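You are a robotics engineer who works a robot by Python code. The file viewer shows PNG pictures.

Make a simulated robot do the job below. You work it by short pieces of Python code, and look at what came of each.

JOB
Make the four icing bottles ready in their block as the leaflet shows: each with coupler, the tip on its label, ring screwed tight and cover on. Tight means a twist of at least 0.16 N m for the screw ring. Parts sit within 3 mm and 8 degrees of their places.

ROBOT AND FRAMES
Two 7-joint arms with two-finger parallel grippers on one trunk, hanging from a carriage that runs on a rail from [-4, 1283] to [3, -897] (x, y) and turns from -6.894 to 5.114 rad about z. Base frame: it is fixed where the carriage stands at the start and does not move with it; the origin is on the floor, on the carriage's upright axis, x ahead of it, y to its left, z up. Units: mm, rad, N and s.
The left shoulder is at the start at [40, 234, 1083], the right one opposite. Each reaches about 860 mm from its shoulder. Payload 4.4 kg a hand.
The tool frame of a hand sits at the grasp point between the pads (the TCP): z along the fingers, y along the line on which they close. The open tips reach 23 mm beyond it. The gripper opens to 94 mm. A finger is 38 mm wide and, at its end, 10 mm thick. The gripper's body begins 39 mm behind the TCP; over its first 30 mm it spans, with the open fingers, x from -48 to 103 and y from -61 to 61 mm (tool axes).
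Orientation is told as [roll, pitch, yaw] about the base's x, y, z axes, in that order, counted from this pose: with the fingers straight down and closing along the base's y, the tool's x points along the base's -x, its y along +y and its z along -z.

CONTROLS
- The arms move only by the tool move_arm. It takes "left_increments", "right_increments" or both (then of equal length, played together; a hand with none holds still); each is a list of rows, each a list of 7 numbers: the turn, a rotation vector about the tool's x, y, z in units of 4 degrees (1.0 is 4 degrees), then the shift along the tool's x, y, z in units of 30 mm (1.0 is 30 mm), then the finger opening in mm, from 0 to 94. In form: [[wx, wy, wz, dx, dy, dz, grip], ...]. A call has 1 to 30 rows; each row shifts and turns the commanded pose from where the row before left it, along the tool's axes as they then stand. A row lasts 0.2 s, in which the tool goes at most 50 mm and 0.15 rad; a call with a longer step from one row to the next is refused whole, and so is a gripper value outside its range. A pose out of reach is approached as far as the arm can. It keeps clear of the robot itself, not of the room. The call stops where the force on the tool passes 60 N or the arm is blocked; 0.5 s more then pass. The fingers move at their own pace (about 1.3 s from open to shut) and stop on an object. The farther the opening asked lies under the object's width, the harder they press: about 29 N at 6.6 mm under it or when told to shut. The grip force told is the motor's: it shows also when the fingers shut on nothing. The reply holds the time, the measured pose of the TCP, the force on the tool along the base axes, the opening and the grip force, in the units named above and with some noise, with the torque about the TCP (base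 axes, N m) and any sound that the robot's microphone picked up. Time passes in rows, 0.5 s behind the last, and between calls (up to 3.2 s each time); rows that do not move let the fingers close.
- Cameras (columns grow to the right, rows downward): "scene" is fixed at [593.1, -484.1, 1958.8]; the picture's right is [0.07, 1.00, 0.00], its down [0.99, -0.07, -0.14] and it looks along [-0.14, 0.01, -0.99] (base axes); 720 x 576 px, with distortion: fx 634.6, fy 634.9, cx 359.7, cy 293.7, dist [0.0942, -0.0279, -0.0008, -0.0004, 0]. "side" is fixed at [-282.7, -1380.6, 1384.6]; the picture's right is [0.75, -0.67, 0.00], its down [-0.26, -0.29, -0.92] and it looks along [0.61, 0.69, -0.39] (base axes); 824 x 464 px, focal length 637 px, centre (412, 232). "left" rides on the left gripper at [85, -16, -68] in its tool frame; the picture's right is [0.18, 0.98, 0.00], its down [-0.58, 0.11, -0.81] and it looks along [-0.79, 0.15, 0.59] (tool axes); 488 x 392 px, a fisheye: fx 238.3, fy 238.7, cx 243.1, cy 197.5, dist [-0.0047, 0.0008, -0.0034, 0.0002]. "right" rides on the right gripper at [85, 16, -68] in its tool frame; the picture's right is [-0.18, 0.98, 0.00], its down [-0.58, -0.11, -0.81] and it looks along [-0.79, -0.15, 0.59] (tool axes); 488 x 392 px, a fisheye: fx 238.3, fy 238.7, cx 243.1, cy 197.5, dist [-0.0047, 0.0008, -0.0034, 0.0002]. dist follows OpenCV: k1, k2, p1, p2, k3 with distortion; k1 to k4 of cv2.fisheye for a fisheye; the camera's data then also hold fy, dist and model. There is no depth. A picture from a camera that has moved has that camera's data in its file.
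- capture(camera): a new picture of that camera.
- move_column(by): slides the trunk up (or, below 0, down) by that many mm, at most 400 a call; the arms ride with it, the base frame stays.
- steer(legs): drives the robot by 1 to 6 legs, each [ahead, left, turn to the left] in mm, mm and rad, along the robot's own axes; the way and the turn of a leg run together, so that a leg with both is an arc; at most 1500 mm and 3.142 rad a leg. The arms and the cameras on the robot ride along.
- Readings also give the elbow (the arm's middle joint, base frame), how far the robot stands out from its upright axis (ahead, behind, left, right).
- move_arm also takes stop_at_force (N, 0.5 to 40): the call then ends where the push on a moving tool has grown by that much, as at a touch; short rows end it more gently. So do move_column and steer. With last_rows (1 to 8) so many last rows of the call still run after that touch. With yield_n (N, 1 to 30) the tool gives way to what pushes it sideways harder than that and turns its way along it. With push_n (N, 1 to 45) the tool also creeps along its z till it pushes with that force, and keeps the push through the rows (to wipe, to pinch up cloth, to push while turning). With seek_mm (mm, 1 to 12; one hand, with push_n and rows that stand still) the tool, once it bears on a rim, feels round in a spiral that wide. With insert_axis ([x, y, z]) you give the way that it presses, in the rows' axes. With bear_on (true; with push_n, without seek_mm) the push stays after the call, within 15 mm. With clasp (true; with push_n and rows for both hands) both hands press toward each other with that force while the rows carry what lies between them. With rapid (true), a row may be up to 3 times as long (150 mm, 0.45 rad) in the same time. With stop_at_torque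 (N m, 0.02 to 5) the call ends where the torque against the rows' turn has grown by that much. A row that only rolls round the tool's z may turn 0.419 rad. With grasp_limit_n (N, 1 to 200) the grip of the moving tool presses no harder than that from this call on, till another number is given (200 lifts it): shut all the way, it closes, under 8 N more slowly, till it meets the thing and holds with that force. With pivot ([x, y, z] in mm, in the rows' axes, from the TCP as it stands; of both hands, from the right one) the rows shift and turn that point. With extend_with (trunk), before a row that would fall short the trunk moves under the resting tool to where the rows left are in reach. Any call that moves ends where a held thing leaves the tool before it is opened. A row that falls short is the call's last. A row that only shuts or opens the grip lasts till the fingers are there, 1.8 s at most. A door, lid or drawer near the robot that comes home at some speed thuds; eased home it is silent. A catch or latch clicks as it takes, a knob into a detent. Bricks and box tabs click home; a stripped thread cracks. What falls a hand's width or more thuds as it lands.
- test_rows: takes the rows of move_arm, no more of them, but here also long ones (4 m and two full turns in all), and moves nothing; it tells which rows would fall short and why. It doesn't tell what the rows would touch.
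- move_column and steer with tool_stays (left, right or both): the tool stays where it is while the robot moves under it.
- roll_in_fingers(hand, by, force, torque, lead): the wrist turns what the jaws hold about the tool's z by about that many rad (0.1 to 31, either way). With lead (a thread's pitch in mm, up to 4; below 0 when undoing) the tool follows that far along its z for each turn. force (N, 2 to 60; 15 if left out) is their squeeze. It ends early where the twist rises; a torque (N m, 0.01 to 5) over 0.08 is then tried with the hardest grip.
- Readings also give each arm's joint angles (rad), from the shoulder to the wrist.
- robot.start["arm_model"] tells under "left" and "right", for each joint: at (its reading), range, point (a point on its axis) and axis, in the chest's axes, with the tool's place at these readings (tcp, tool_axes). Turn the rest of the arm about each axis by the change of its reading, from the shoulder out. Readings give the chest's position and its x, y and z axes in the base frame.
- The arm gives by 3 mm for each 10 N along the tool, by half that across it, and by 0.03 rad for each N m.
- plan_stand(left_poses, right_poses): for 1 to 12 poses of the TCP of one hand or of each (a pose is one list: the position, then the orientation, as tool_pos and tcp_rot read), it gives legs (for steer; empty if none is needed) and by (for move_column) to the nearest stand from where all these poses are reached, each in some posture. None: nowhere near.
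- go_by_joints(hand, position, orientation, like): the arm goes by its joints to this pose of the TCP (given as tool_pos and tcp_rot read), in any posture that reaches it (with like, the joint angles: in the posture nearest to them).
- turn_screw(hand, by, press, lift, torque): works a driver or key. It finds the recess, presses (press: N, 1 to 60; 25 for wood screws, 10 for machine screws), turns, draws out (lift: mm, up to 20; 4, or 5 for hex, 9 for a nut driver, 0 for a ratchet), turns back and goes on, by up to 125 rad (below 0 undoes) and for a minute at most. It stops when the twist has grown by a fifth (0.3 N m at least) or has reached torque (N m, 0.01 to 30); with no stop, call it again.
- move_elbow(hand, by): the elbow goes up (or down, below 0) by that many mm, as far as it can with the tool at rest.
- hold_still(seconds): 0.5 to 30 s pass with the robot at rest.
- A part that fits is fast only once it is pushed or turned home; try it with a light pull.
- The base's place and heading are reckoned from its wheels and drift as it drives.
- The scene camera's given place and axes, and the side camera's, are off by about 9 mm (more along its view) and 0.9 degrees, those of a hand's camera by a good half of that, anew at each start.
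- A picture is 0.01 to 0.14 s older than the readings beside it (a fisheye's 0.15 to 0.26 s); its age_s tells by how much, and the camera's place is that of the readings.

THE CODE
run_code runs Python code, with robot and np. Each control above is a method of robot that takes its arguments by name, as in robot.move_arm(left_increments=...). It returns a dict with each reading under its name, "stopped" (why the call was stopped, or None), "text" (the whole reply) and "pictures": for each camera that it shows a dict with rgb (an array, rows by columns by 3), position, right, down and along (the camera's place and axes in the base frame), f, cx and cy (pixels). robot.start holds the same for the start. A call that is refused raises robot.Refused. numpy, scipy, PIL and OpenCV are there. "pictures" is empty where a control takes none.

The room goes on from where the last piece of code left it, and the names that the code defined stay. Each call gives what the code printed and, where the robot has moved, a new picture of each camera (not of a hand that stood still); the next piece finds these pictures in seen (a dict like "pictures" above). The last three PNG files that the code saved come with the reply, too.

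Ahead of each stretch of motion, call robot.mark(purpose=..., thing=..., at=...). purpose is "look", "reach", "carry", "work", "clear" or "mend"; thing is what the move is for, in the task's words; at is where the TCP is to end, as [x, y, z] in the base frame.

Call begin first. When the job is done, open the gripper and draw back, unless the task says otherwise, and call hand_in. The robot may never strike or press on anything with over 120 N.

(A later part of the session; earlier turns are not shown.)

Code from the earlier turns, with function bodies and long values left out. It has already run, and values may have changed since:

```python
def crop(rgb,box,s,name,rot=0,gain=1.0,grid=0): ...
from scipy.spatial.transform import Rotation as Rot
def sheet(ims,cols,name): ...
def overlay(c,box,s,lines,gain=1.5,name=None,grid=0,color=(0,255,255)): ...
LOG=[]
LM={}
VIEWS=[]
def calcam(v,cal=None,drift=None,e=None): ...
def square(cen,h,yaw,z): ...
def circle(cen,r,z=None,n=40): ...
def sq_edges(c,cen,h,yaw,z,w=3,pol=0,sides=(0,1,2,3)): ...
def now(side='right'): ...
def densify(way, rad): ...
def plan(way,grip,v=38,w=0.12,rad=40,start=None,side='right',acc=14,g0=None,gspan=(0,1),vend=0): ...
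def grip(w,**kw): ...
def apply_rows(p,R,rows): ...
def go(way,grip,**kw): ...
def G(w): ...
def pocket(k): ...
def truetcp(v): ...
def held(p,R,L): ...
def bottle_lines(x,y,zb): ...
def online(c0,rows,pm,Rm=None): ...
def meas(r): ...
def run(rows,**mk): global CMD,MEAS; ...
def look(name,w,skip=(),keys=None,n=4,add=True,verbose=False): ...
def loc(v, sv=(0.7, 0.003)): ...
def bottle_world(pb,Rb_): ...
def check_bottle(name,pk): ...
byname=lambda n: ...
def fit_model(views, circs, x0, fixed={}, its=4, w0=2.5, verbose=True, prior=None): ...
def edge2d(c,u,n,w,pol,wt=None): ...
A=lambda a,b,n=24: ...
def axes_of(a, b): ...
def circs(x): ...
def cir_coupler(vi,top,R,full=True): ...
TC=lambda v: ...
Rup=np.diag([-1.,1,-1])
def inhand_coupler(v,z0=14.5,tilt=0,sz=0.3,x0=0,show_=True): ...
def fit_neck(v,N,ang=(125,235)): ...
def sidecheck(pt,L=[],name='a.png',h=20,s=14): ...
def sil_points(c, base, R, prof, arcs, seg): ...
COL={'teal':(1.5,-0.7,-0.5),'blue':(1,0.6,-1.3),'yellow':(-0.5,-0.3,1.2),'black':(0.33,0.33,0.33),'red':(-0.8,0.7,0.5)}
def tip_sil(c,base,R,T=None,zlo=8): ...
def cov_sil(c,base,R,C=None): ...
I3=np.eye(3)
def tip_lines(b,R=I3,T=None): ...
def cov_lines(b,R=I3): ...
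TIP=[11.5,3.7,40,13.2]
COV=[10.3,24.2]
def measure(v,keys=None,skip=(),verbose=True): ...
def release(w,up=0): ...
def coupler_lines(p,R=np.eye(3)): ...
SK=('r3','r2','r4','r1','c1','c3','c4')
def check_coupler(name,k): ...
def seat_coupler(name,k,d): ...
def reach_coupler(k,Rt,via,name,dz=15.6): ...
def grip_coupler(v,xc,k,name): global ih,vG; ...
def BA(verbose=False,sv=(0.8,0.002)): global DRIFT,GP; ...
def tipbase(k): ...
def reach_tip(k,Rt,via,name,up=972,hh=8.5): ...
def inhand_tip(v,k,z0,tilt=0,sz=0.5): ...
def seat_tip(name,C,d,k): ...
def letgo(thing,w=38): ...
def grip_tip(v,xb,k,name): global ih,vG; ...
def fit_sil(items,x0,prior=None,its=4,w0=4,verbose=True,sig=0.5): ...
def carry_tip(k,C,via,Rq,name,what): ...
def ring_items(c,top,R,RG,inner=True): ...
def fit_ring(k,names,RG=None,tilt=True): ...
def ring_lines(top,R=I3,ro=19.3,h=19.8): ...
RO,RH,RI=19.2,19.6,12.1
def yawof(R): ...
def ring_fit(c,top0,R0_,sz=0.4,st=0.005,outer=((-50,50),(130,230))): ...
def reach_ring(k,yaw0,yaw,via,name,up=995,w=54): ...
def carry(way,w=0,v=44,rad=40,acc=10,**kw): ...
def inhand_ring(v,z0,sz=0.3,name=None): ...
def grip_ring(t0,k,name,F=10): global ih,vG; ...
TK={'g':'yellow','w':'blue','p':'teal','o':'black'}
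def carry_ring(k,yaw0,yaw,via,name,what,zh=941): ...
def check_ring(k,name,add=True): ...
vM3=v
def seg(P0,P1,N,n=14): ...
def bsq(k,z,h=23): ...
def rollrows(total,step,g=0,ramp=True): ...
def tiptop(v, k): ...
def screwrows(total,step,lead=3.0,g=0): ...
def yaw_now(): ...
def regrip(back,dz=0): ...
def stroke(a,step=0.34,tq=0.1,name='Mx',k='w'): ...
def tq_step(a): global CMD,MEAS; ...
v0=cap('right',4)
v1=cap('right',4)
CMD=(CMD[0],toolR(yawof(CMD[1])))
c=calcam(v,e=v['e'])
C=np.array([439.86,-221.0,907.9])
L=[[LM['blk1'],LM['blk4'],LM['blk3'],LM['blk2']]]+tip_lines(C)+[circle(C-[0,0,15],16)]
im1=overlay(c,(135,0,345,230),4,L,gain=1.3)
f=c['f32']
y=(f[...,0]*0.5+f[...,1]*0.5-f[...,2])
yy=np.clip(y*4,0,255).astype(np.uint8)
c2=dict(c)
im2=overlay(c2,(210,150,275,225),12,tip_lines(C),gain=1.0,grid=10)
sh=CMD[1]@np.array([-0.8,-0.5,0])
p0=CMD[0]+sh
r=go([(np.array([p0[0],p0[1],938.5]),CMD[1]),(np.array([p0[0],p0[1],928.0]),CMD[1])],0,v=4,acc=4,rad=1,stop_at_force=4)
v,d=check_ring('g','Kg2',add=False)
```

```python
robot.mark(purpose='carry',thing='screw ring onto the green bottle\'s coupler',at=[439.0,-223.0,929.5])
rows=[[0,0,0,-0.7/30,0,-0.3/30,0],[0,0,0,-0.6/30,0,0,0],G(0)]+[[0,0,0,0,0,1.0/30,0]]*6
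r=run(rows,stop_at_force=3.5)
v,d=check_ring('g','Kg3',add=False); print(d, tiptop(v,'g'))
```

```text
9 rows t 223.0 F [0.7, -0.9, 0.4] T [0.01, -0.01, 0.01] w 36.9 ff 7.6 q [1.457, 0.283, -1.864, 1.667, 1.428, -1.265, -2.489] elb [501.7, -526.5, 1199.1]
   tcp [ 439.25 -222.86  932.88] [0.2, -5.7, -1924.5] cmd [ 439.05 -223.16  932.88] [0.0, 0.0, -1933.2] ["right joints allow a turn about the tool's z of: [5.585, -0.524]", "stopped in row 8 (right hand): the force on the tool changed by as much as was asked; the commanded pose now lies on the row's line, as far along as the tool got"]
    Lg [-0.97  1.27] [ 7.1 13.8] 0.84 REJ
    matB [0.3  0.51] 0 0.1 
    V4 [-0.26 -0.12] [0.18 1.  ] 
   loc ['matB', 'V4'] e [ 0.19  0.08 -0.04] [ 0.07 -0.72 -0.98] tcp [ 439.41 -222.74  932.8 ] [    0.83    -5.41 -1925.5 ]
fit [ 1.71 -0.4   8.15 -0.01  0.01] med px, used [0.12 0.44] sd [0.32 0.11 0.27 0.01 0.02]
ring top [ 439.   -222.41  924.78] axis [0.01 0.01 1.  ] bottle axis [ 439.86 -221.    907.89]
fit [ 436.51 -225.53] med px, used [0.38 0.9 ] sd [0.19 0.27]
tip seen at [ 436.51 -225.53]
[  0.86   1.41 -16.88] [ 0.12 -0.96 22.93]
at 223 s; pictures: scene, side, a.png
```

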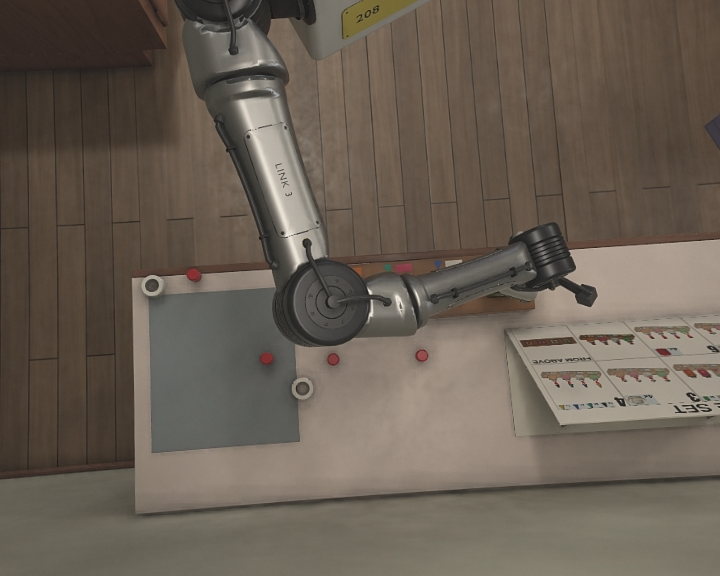

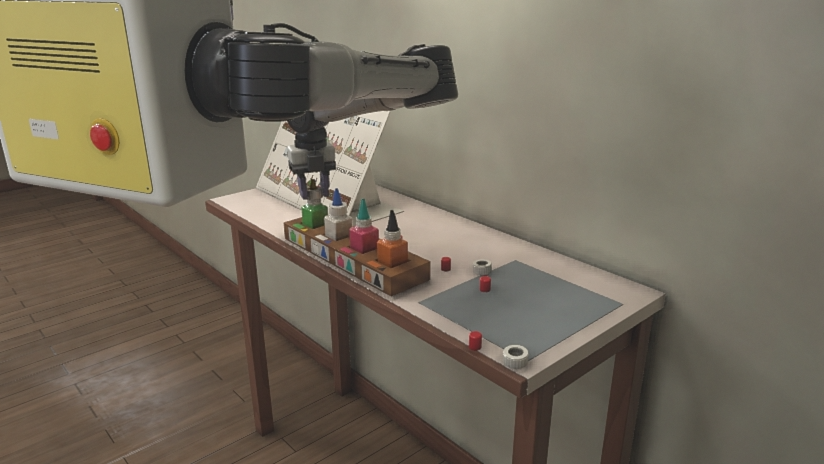

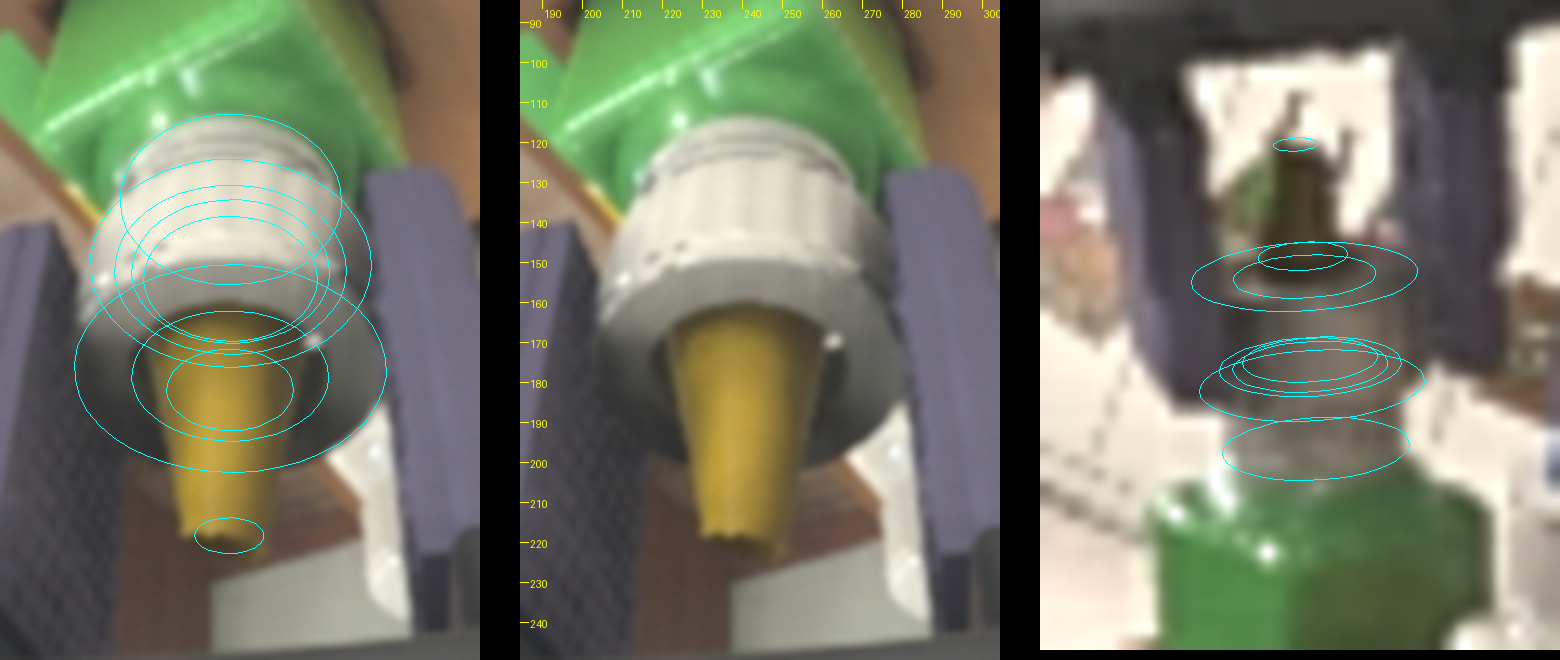

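```python
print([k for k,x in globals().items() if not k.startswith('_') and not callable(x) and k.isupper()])
print([(w.get('name'),w['cam']) for w in VIEWS])
for k in ['RO','RI','RH','CP','COUP']:
    print(k,globals().get(k))
for r_ in LOG[-32:]:
    print(r_['clock'],r_['right_tool_pos'],r_['right_tcp_rot'],r_['right_force'],r_['right_grip_width'],(r_['stopped'] or '')[:60])
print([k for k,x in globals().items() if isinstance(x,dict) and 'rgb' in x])
```

```text
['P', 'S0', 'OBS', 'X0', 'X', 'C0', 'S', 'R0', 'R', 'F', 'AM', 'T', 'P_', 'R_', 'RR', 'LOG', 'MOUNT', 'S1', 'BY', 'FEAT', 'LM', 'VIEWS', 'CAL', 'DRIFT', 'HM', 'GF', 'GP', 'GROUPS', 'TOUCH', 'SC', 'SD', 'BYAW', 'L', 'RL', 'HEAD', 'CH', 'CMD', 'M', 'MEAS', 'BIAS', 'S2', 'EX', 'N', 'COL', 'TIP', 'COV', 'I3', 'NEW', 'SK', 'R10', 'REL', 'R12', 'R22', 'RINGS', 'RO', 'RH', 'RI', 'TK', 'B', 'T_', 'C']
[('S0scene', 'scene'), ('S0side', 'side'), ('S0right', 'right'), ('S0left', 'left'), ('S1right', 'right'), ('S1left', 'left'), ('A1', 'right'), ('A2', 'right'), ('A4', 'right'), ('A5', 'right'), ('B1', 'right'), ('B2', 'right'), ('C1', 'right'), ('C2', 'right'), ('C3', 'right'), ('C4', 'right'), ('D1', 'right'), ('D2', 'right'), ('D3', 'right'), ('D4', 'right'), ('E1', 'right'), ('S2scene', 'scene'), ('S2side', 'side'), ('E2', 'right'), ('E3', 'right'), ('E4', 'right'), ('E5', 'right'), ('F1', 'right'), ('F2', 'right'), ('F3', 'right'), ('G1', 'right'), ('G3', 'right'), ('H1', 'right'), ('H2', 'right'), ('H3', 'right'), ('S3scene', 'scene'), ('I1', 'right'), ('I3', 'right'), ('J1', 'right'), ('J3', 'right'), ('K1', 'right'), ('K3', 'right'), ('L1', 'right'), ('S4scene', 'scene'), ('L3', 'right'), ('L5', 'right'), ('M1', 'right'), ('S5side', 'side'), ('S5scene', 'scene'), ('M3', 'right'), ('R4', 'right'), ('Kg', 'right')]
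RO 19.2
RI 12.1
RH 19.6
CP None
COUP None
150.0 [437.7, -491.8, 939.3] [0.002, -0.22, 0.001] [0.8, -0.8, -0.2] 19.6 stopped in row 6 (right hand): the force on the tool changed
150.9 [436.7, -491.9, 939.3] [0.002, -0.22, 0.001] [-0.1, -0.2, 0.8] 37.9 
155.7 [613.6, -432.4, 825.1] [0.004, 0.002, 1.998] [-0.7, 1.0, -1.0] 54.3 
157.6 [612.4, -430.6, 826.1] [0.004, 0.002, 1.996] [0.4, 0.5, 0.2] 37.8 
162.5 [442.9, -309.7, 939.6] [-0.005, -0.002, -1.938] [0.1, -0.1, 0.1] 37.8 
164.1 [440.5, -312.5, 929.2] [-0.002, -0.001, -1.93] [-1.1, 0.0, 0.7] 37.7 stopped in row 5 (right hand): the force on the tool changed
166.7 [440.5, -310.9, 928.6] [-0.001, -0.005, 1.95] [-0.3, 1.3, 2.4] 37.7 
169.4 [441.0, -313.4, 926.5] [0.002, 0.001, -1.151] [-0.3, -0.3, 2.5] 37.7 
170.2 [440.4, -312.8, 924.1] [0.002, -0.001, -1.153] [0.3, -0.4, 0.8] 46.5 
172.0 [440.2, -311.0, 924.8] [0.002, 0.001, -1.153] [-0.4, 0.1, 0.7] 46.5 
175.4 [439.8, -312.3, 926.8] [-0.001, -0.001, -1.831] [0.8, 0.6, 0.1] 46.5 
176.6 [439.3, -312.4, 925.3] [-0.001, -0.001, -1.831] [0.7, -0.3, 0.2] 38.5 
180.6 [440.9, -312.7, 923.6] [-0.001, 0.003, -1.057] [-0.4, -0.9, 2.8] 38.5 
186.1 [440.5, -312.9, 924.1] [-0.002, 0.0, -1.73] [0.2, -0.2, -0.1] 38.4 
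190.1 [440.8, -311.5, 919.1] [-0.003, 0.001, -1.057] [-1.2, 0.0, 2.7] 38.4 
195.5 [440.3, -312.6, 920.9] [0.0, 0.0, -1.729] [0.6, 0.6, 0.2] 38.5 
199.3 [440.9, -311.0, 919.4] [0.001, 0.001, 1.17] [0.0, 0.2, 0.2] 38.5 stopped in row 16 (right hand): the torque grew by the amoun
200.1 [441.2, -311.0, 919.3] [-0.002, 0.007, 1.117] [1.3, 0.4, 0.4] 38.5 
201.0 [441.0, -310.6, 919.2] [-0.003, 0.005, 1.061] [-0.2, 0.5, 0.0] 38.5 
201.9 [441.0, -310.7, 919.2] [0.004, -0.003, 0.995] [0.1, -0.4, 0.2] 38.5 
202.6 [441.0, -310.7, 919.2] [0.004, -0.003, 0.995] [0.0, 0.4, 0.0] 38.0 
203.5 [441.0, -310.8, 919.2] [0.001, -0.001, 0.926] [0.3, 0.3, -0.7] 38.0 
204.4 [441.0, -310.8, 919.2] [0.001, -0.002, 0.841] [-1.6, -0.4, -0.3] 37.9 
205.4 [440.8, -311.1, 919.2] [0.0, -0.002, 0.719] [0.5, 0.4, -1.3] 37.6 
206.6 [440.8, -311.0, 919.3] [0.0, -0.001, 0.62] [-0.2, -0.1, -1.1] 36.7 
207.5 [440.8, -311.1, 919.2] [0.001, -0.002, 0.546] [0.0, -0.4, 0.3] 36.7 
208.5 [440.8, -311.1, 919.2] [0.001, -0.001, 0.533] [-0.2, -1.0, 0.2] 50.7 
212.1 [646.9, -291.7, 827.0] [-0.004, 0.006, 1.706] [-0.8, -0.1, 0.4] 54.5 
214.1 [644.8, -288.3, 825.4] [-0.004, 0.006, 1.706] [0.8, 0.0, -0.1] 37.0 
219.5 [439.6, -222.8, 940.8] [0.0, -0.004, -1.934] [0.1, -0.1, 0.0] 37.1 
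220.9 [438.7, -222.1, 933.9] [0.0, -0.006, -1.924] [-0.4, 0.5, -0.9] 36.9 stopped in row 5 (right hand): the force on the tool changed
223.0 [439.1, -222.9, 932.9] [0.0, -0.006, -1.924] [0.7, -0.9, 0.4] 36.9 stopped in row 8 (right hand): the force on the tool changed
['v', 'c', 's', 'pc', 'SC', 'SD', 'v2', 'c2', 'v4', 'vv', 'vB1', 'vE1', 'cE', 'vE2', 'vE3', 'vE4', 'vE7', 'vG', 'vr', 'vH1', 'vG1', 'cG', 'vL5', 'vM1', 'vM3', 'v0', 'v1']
at 223 s; pictures: none, as the robot has not moved
```

```python
vK3=v
ims=[]
for w in [vM3,v0,v1,vK3]:
    print(w['name'],w.get('tcp',(None,))[0])
    ims.append(crop(w['rgb'],(195,95,290,240),5,None,gain=1.5,grid=10))
sheet(ims,4,'a.png')
ims=[]
for w in VIEWS:
    if w['name'] in('I3','J3','K3','L3','L5','H3'):
        print(w['name'],w['position']); ims.append(crop(w['rgb'],(120,0,380,230),2.4,None,gain=1.2))
sheet(ims,3,'b.png')
```

```text
M3 [ 442.21 -309.45  940.47]
Traceback (most recent call last):
  File "code98", line 4, in <module>
    print(w['name'],w.get('tcp',(None,))[0])
          ~^^^^^^^^
KeyError: 'name'
at 223 s; pictures: none, as the robot has not moved
```

```python
ims=[]
for w in [vM3,v0,v1,vK3]:
    print(w.get('name'),w.get('tcp',(None,))[0],w['rgb'].shape)
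    ims.append(crop(w['rgb'],(195,95,290,240),5,None,gain=1.5,grid=10))
sheet(ims,4,'a.png')
ims=[]
for w in VIEWS:
    if w['name'] in('I3','J3','K3','L3','L5','H3'):
        print(w['name'],w['position']); ims.append(crop(w['rgb'],(120,0,380,230),2.4,None,gain=1.2))
sheet(ims,3,'b.png')
```

```text
M3 [ 442.21 -309.45  940.47] (392, 488, 3)
None None (392, 488, 3)
None None (392, 488, 3)
Kg3 [ 439.25 -222.86  932.88] (392, 488, 3)
H3 [ 350.87 -475.2  1006.51]
I3 [ 358.09 -387.5  1021.62]
J3 [ 344.88 -204.96 1013.05]
K3 [ 356.07 -296.01 1023.81]
L3 [ 338.89 -475.62 1004.27]
L5 [ 338.69 -475.27  987.12]
at 223 s; pictures: a.png, b.png
```

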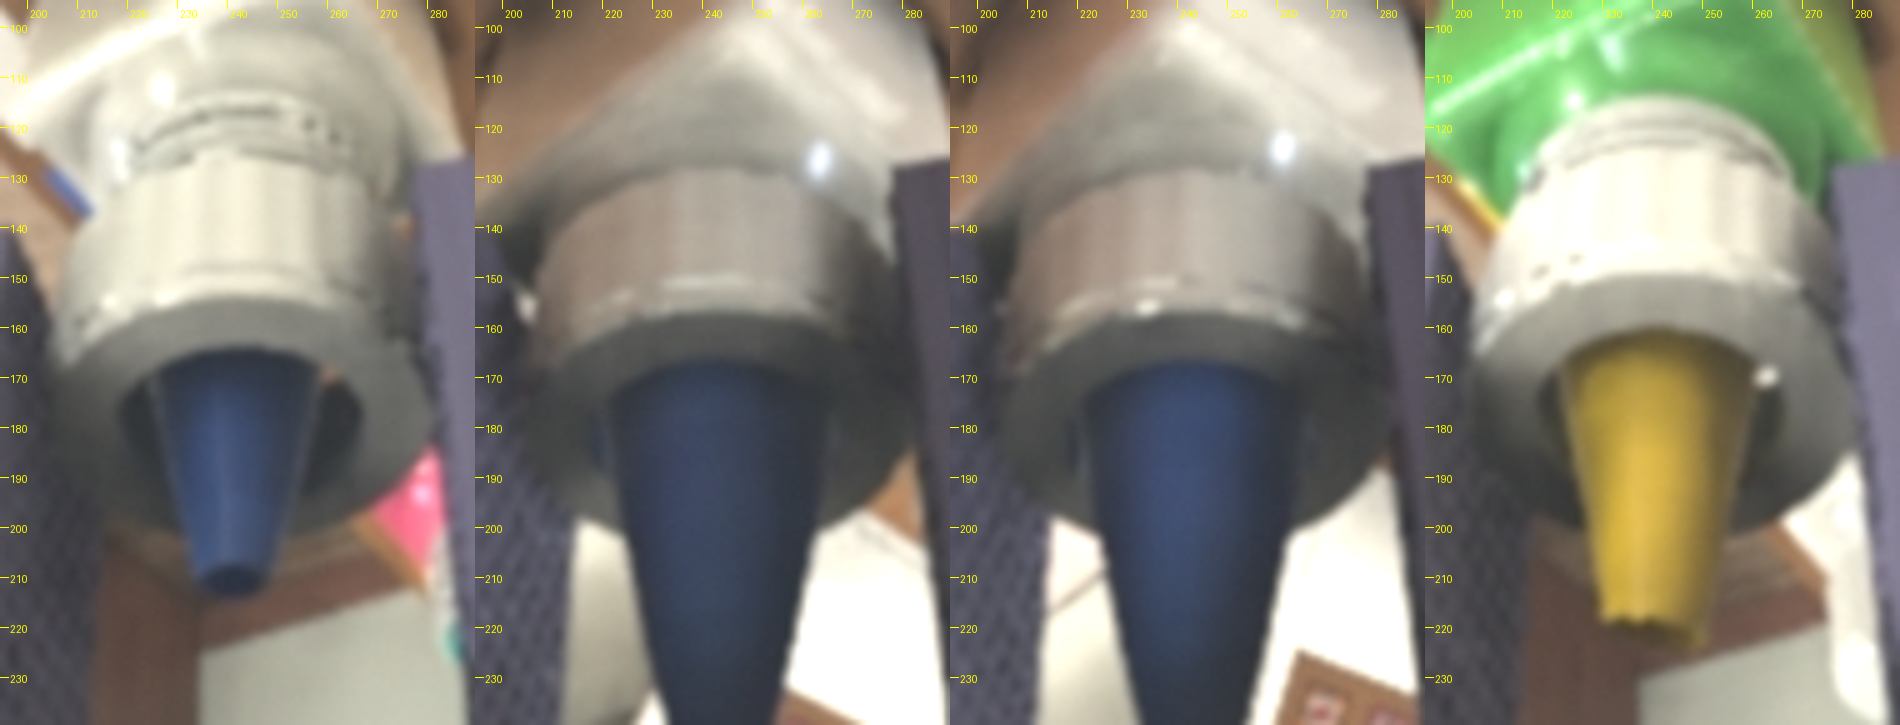

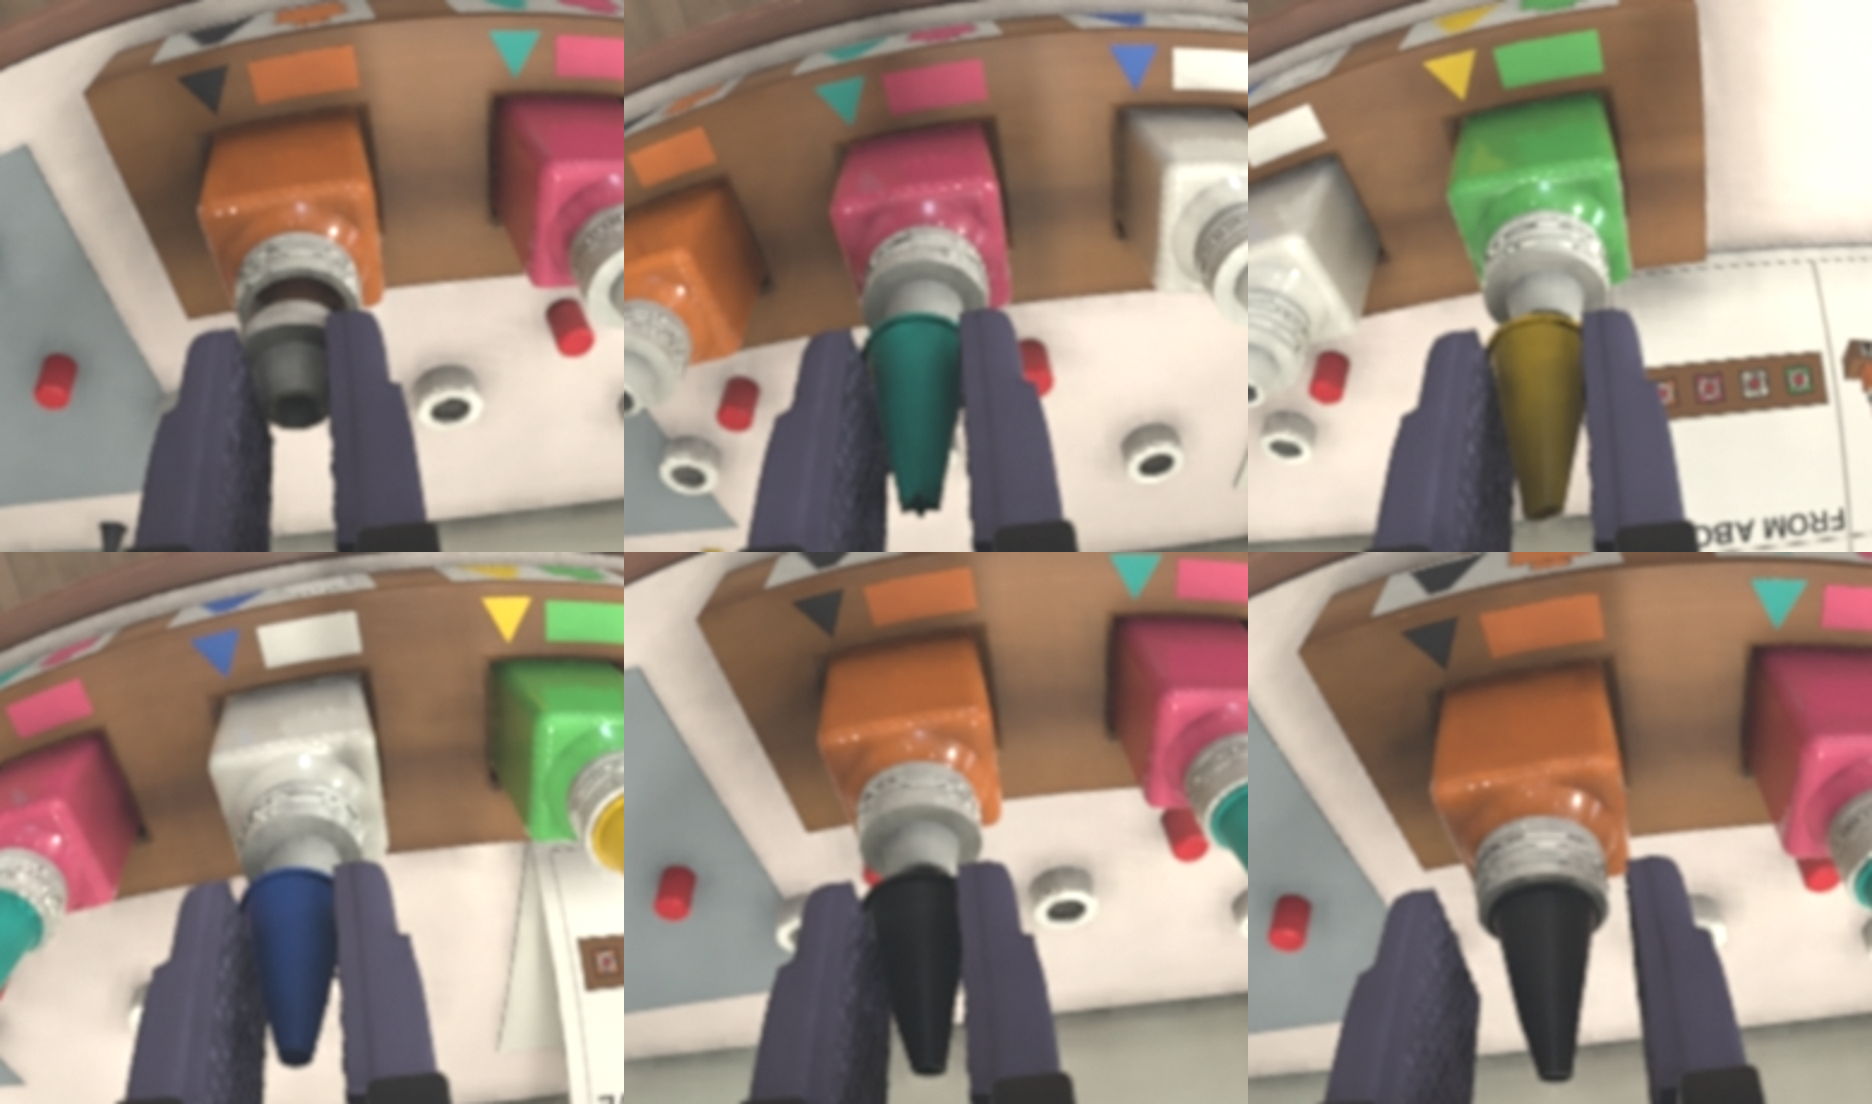

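```python
GRN=(1.0,-0.8,1.0)
def neck_sil(c,b,r,R=I3,a=70): return sil_points(c,b,R,None,[(r,0,-a,a,24)],[])
# radius and height of the neck's foot from earlier views of the green bottle
for w in VIEWS:
    if w['cam']!='right' or w['name'][0] not in 'EFGHIJKL': continue
    c=calcam(w,e=w.get('e')); c['mask']=w.get('mask')
    D=np.linalg.norm(c['position']-LM['Ng'])
    if D>190: continue
    x=fit_sil(lambda x:[(c,neck_sil(c,np.array([x[0],x[1],893.0]),x[2]),0,GRN)],[439.7,-221,16],w0=3,verbose=False)
    print(w['name'],round(D),np.round(c['position']),x,fit_sil.q)
tc=TC(vK3); tc['mask']=None
zz=vK3['tcp'][0][2]
for zf in (892,893,894):
    x=fit_sil(lambda x:[(tc,neck_sil(tc,np.array([x[0],x[1],zz-zf]),x[2],Rup,62),0,GRN)],[0,-1,16],w0=3,verbose=False); print(zf,x,fit_sil.q)
x=fit_sil(lambda x:[(tc,neck_sil(tc,np.array([x[0],x[1],zz-893]),x[2],Rup,62),0,GRN)],[0,-1,16],w0=3,verbose=False)
# ring with free tilt about the pads
def ringT(x): 
    Rr=Rot.from_rotvec([0,x[2],0]).as_matrix(); top=np.array([x[0],x[1],x[3]+7.5])+Rr@[0,0,-7.5]; return top,Rr@Rup
def items(x):
    t,Rr=ringT(x)
    return [(tc,sil_points(tc,t,Rr,None,[(RI,0,-95,95,24),(RO-0.4,0,-50,50,12),(RO-0.4,0,205,235,8),(RO-0.2,-RH+0.3,-45,45,12)],[]),0,None)]
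y=fit_sil(items,[0.2,-0.45,-0.06,8.0],prior=lambda x:np.array([(x[0]-0.22)/0.3,(x[3]-8.0)/0.3]),w0=3)
t,Rr=ringT(y); print('top',t,'bottom',t-Rr[:,2]*RH)
sheet([overlay(tc,(195,95,290,240),7,ring_lines(t,Rr,RO,RH)+[circle((x[0],x[1],zz-893),x[2])],gain=1.2),crop(vK3['rgb'],(195,95,290,240),7,None,gain=1.1)],2,'a.png')
```

```text
E4 142 [ 353. -205. 1016.] [ 440.36 -220.84   16.23] (0.11159109345608428, 0.9166666666666666)
E5 130 [ 353. -205. 1002.] [ 441.36 -220.78   17.04] (0.12180379063945941, 0.625)
F3 160 [ 354. -295. 1019.] [ 440.88 -219.5    16.44] (0.23918123180573567, 1.0)
J3 147 [ 343. -205. 1014.] [ 439.81 -220.8    15.86] (0.19059849411882898, 0.9583333333333334)
K3 165 [ 354. -296. 1025.] [ 440.83 -219.39   16.59] (0.17070584171755734, 1.0)
Kg 136 [ 487. -145. 1008.] [ 438.91 -221.22   15.88] (0.07413256499934504, 1.0)
892 [ 0.61 -1.1  16.4 ] (0.07193157475287332, 1.0)
893 [ 1.41 -0.94 16.25] (0.07190295144622921, 1.0)
894 [ 2.22 -0.77 16.09] (0.07213540578135769, 1.0)
fit [ 0.51 -0.49 -0.08  7.8 ] med px, used [0.37 0.91] sd [0.19 0.09 0.01 0.19]
top [ 1.1  -0.49  7.83] bottom [-0.44 -0.49 27.37]
at 223 s; pictures: a.png
```

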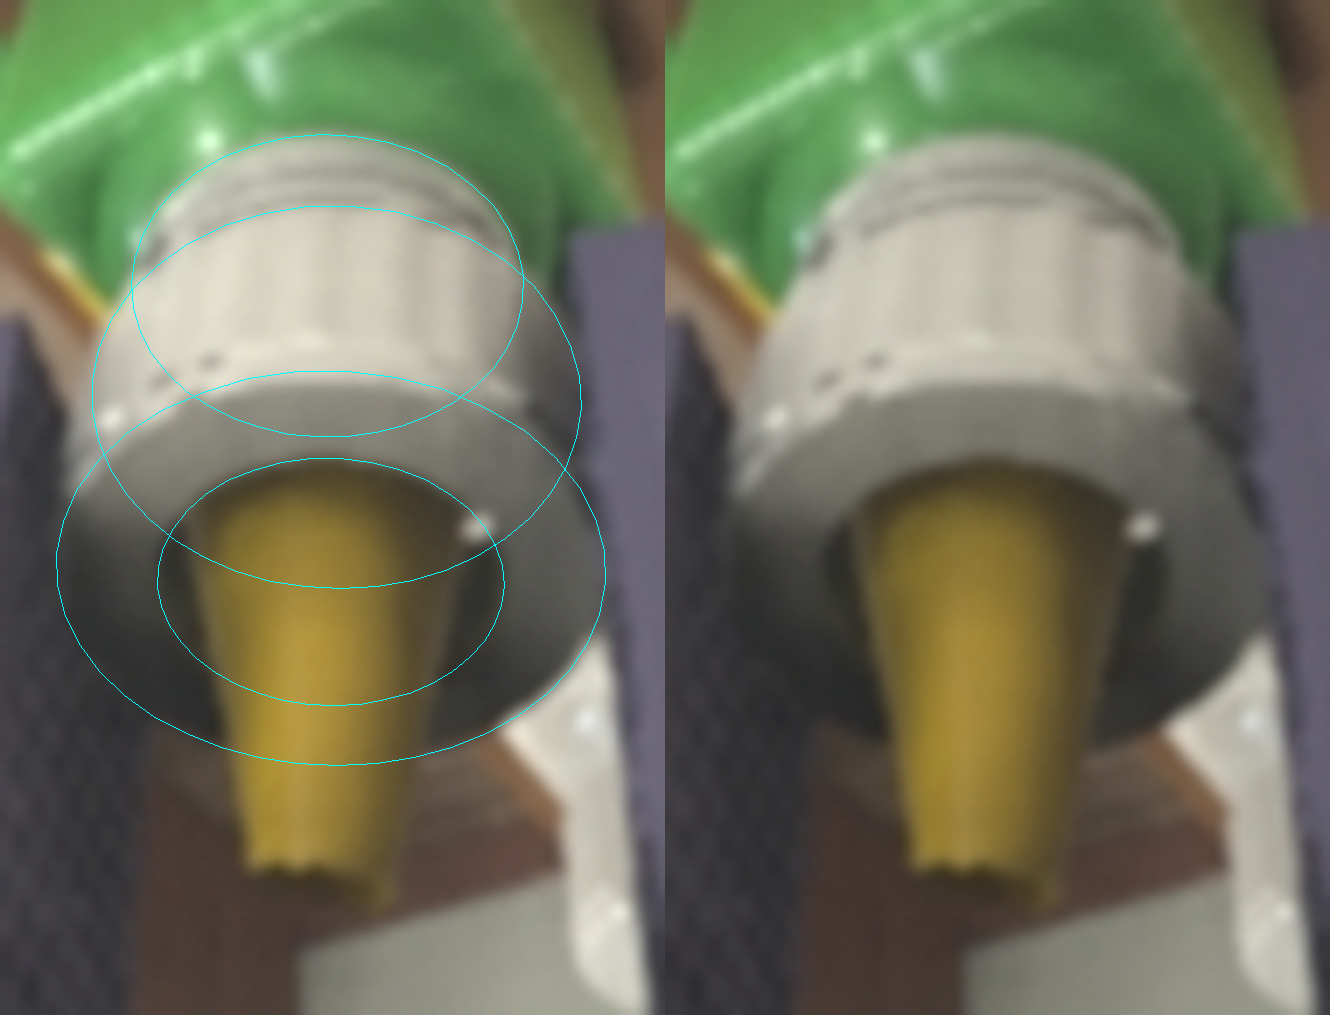

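```python
vKg=VIEWS[-1]
def enh(w,box,s):
    f=w['f32'].mean(2); import cv2
    g=f-cv2.GaussianBlur(f,(0,0),4); a=np.clip(128+g*7,0,255).astype(np.uint8)
    return crop(np.stack([a]*3,-1),box,s,None,grid=10)
box=(180,50,300,230)
sheet([crop(w['rgb'],box,5,None,gain=1.15,grid=10) for w in (vM3,vKg,vK3)],3,'a.png')
sheet([enh(w,box,5) for w in (vM3,vKg,vK3)],3,'b.png')
for w,k in ((vM3,'w'),(vKg,'g'),(vK3,'g')):
    tc=TC(w); tc['mask']=None; zb=w['tcp'][0][2]-907.8; r0,r1,h,rf=TIP; rr=lambda z:r0+(r1-r0)*z/h
    zl=zb-8+3
    x=fit_sil(lambda x:[(tc,sil_points(tc,np.array([x[0],x[1],zb]),Rup,None,[],[((rr(zl),zl),(rr(36),36),12)]),1,COL[TK[k]])],[-2,-1],w0=4,verbose=False)
    print(w['name'],'sides only',x,fit_sil.q)
```

```text
M3 sides only [-1.08 -1.11] (0.28204727865744766, 1.0)
Kg sides only [-4.95 -2.12] (0.16058545781576217, 1.0)
Kg3 sides only [ 0.09 -0.93] (0.314517274542006, 1.0)
at 223 s; pictures: a.png, b.png
```

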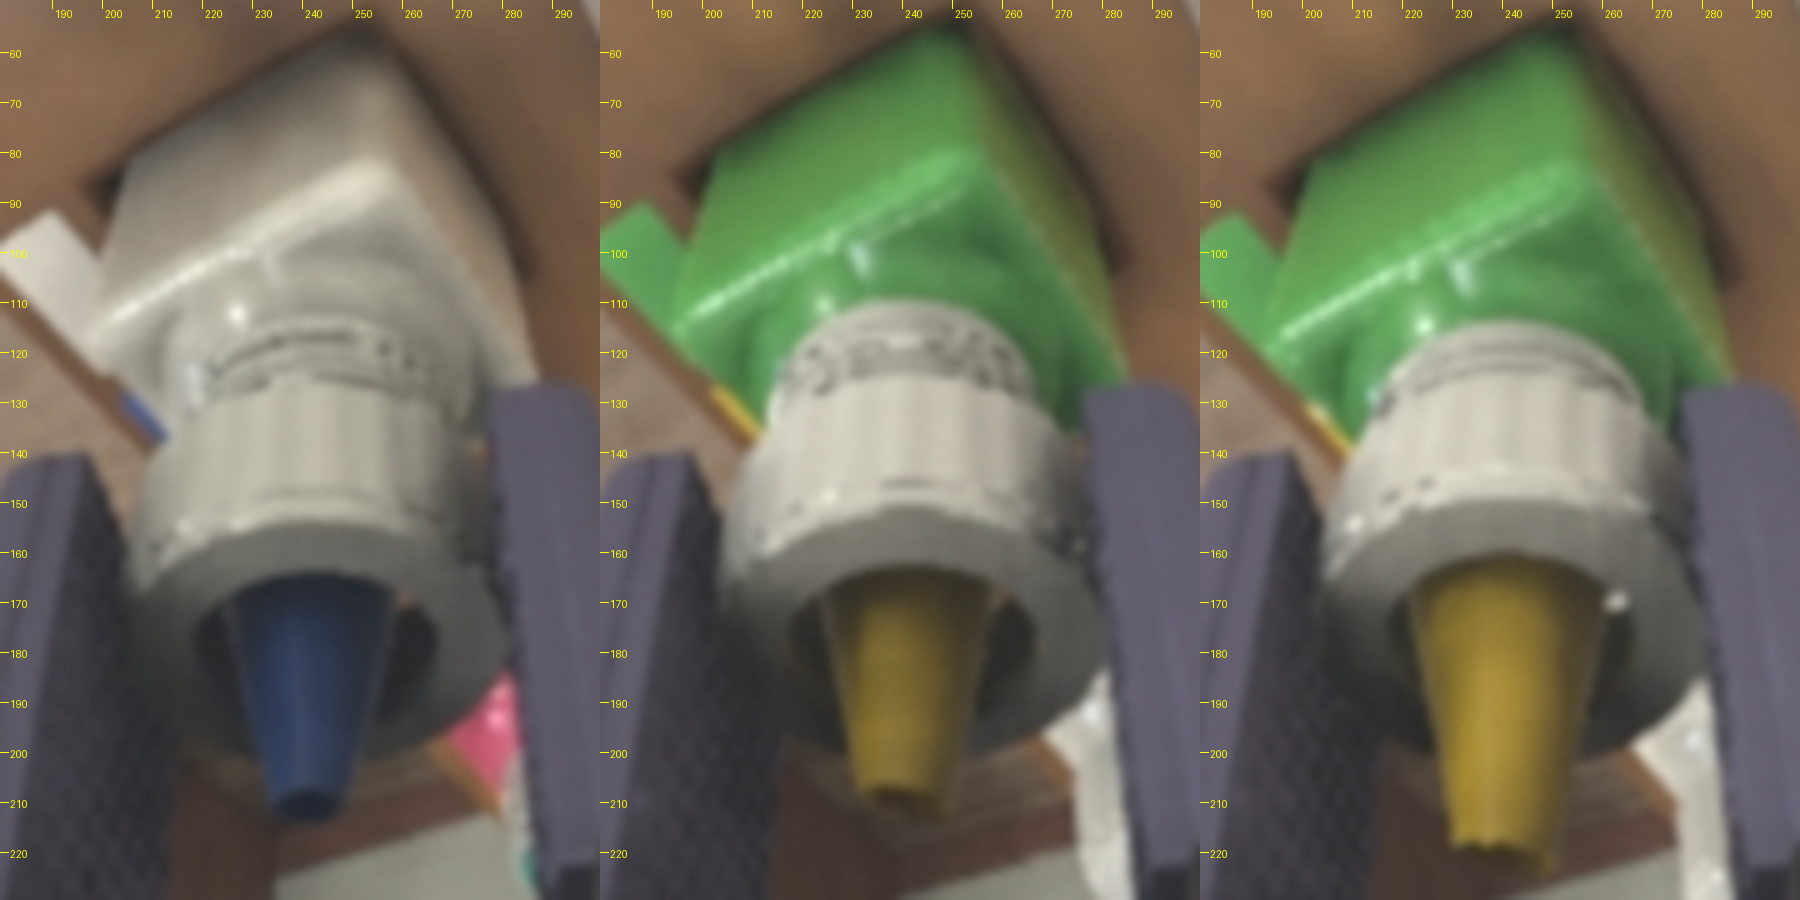

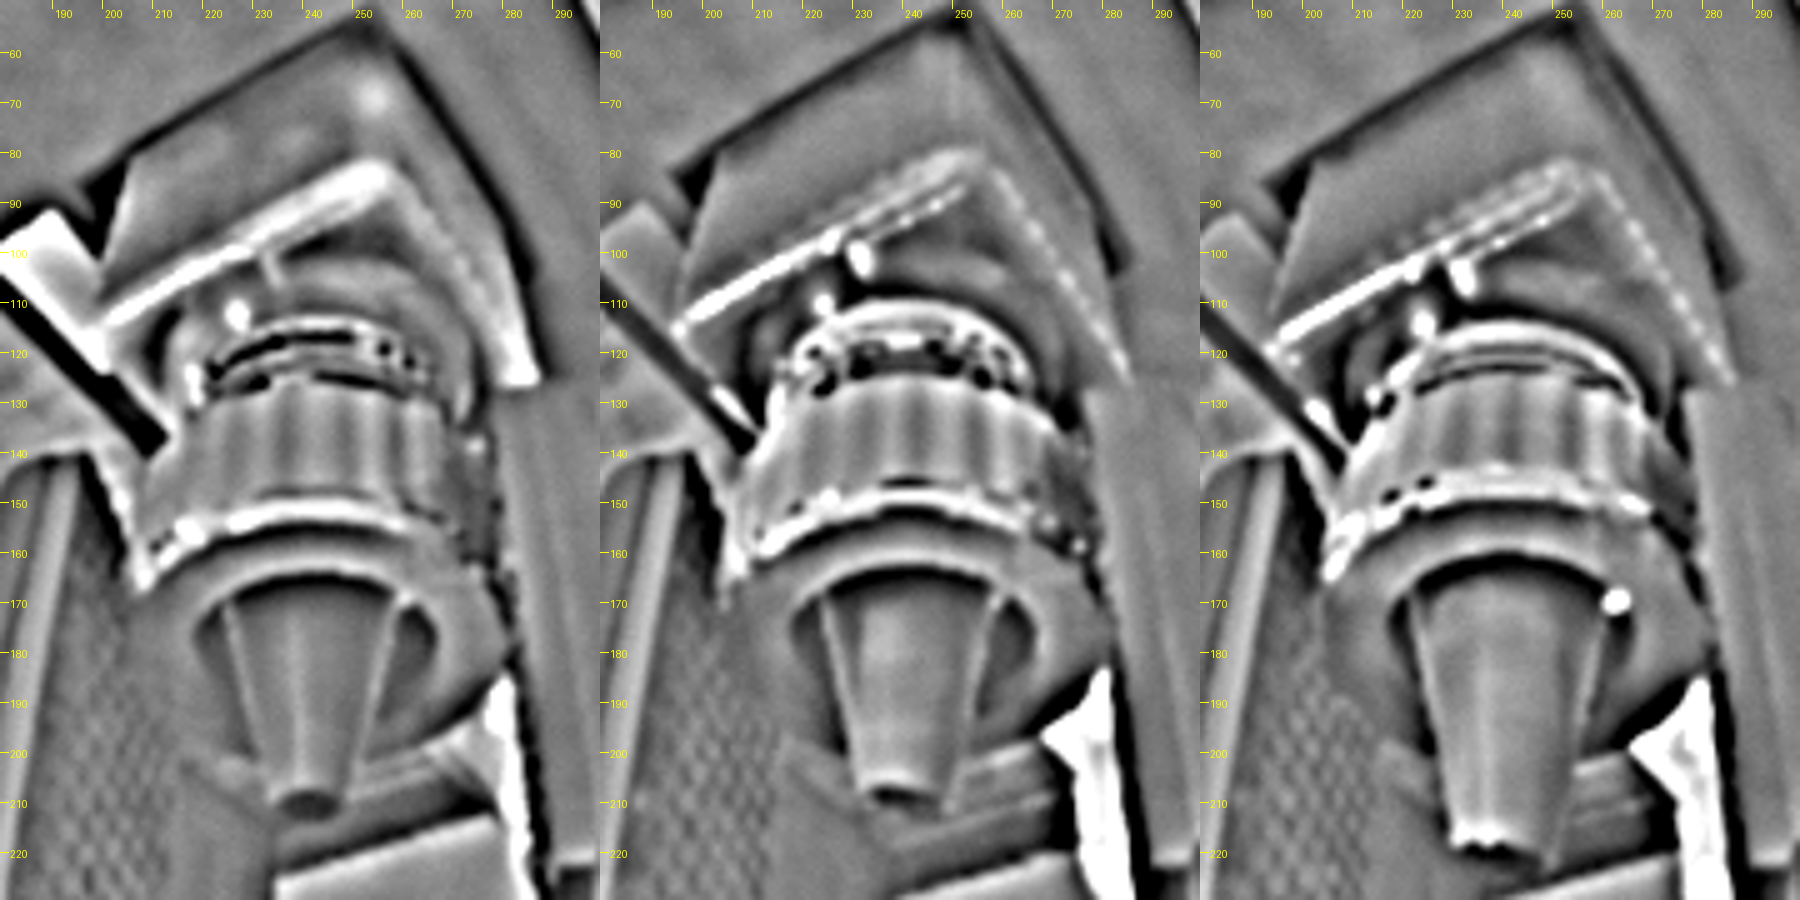

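```python
robot.mark(purpose='carry',thing='screw ring onto the green bottle\'s neck',at=[438.3,-222.8,929.5])
rows=[[0,0,0,0,-0.3/30,-1.0/30,0],[0,0,0,0,-0.6/30,0,0]]+[[0,0,0,0,0,1.2/30,0]]*6
r=run(rows,stop_at_force=4)
def neckfit(v,r=16.1,col=GRN,zf=893,name=None):
    tc=TC(v); tc['mask']=None; zz=v['tcp'][0][2]
    x=fit_sil(lambda x:[(tc,neck_sil(tc,np.array([x[0],x[1],zz-zf]),x[2],Rup,55),0,col)],[0,-1,16],prior=lambda x:(x[2]-r)/0.05,w0=3,verbose=False)
    print('neck in tool',x,fit_sil.q); return x
def ringtilt(v,x0=0.2,z0=8.0,name='a.png',L=[]):
    tc=TC(v); tc['mask']=None
    def items(x):
        t,Rr=ringT(x)
        return [(tc,sil_points(tc,t,Rr,None,[(RI,0,-95,95,24),(RO-0.8,0,-50,50,12),(RO-0.4,0,205,235,8),(RO-0.2,-RH+0.3,-45,45,12)],[]),0,None)]
    y=fit_sil(items,[x0,-0.45,-0.03,z0],prior=lambda x:np.array([(x[0]-x0)/0.3,(x[3]-z0)/0.3]),w0=3)
    t,Rr=ringT(y); print('top',t,'bottom',t-Rr[:,2]*RH)
    sheet([overlay(tc,(195,95,290,240),6,ring_lines(t,Rr,RO,RH)+L,gain=1.2),crop(v['rgb'],(195,95,290,240),6,None,gain=1.1,grid=10),enh(v,(195,95,290,240),6)],3,name); return y
v=look('Kg4',38,skip=SK+('Sg',),add=False); neckfit(v); ringtilt(v)
```

```text
8 rows t 224.8 F [-0.5, 0.0, -0.4] T [0.01, 0.02, 0.04] w 36.7 ff 7.8 q [1.457, 0.283, -1.862, 1.669, 1.426, -1.265, -2.487] elb [496.5, -524.3, 1197.1]
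   tcp [ 437.32 -222.14  932.98] [-0.2, -5.2, -1924.4] cmd [ 438.2  -222.84  932.98] [0.0, 0.0, -1933.2] ["right joints allow a turn about the tool's z of: [5.76, -0.524]", "stopped in row 7 (right hand): the force on the tool changed by as much as was asked; the commanded pose now lies on the row's line, as far along as the tool got"]
neck in tool [ 1.33  0.22 16.09] (0.11764740869325988, 1.0)
fit [ 0.39 -0.39 -0.06  7.81] med px, used [0.2  0.96] sd [0.19 0.08 0.01 0.18]
top [ 0.88 -0.39  7.82] bottom [-0.38 -0.39 27.38]
at 225 s; pictures: scene, side, a.png
```

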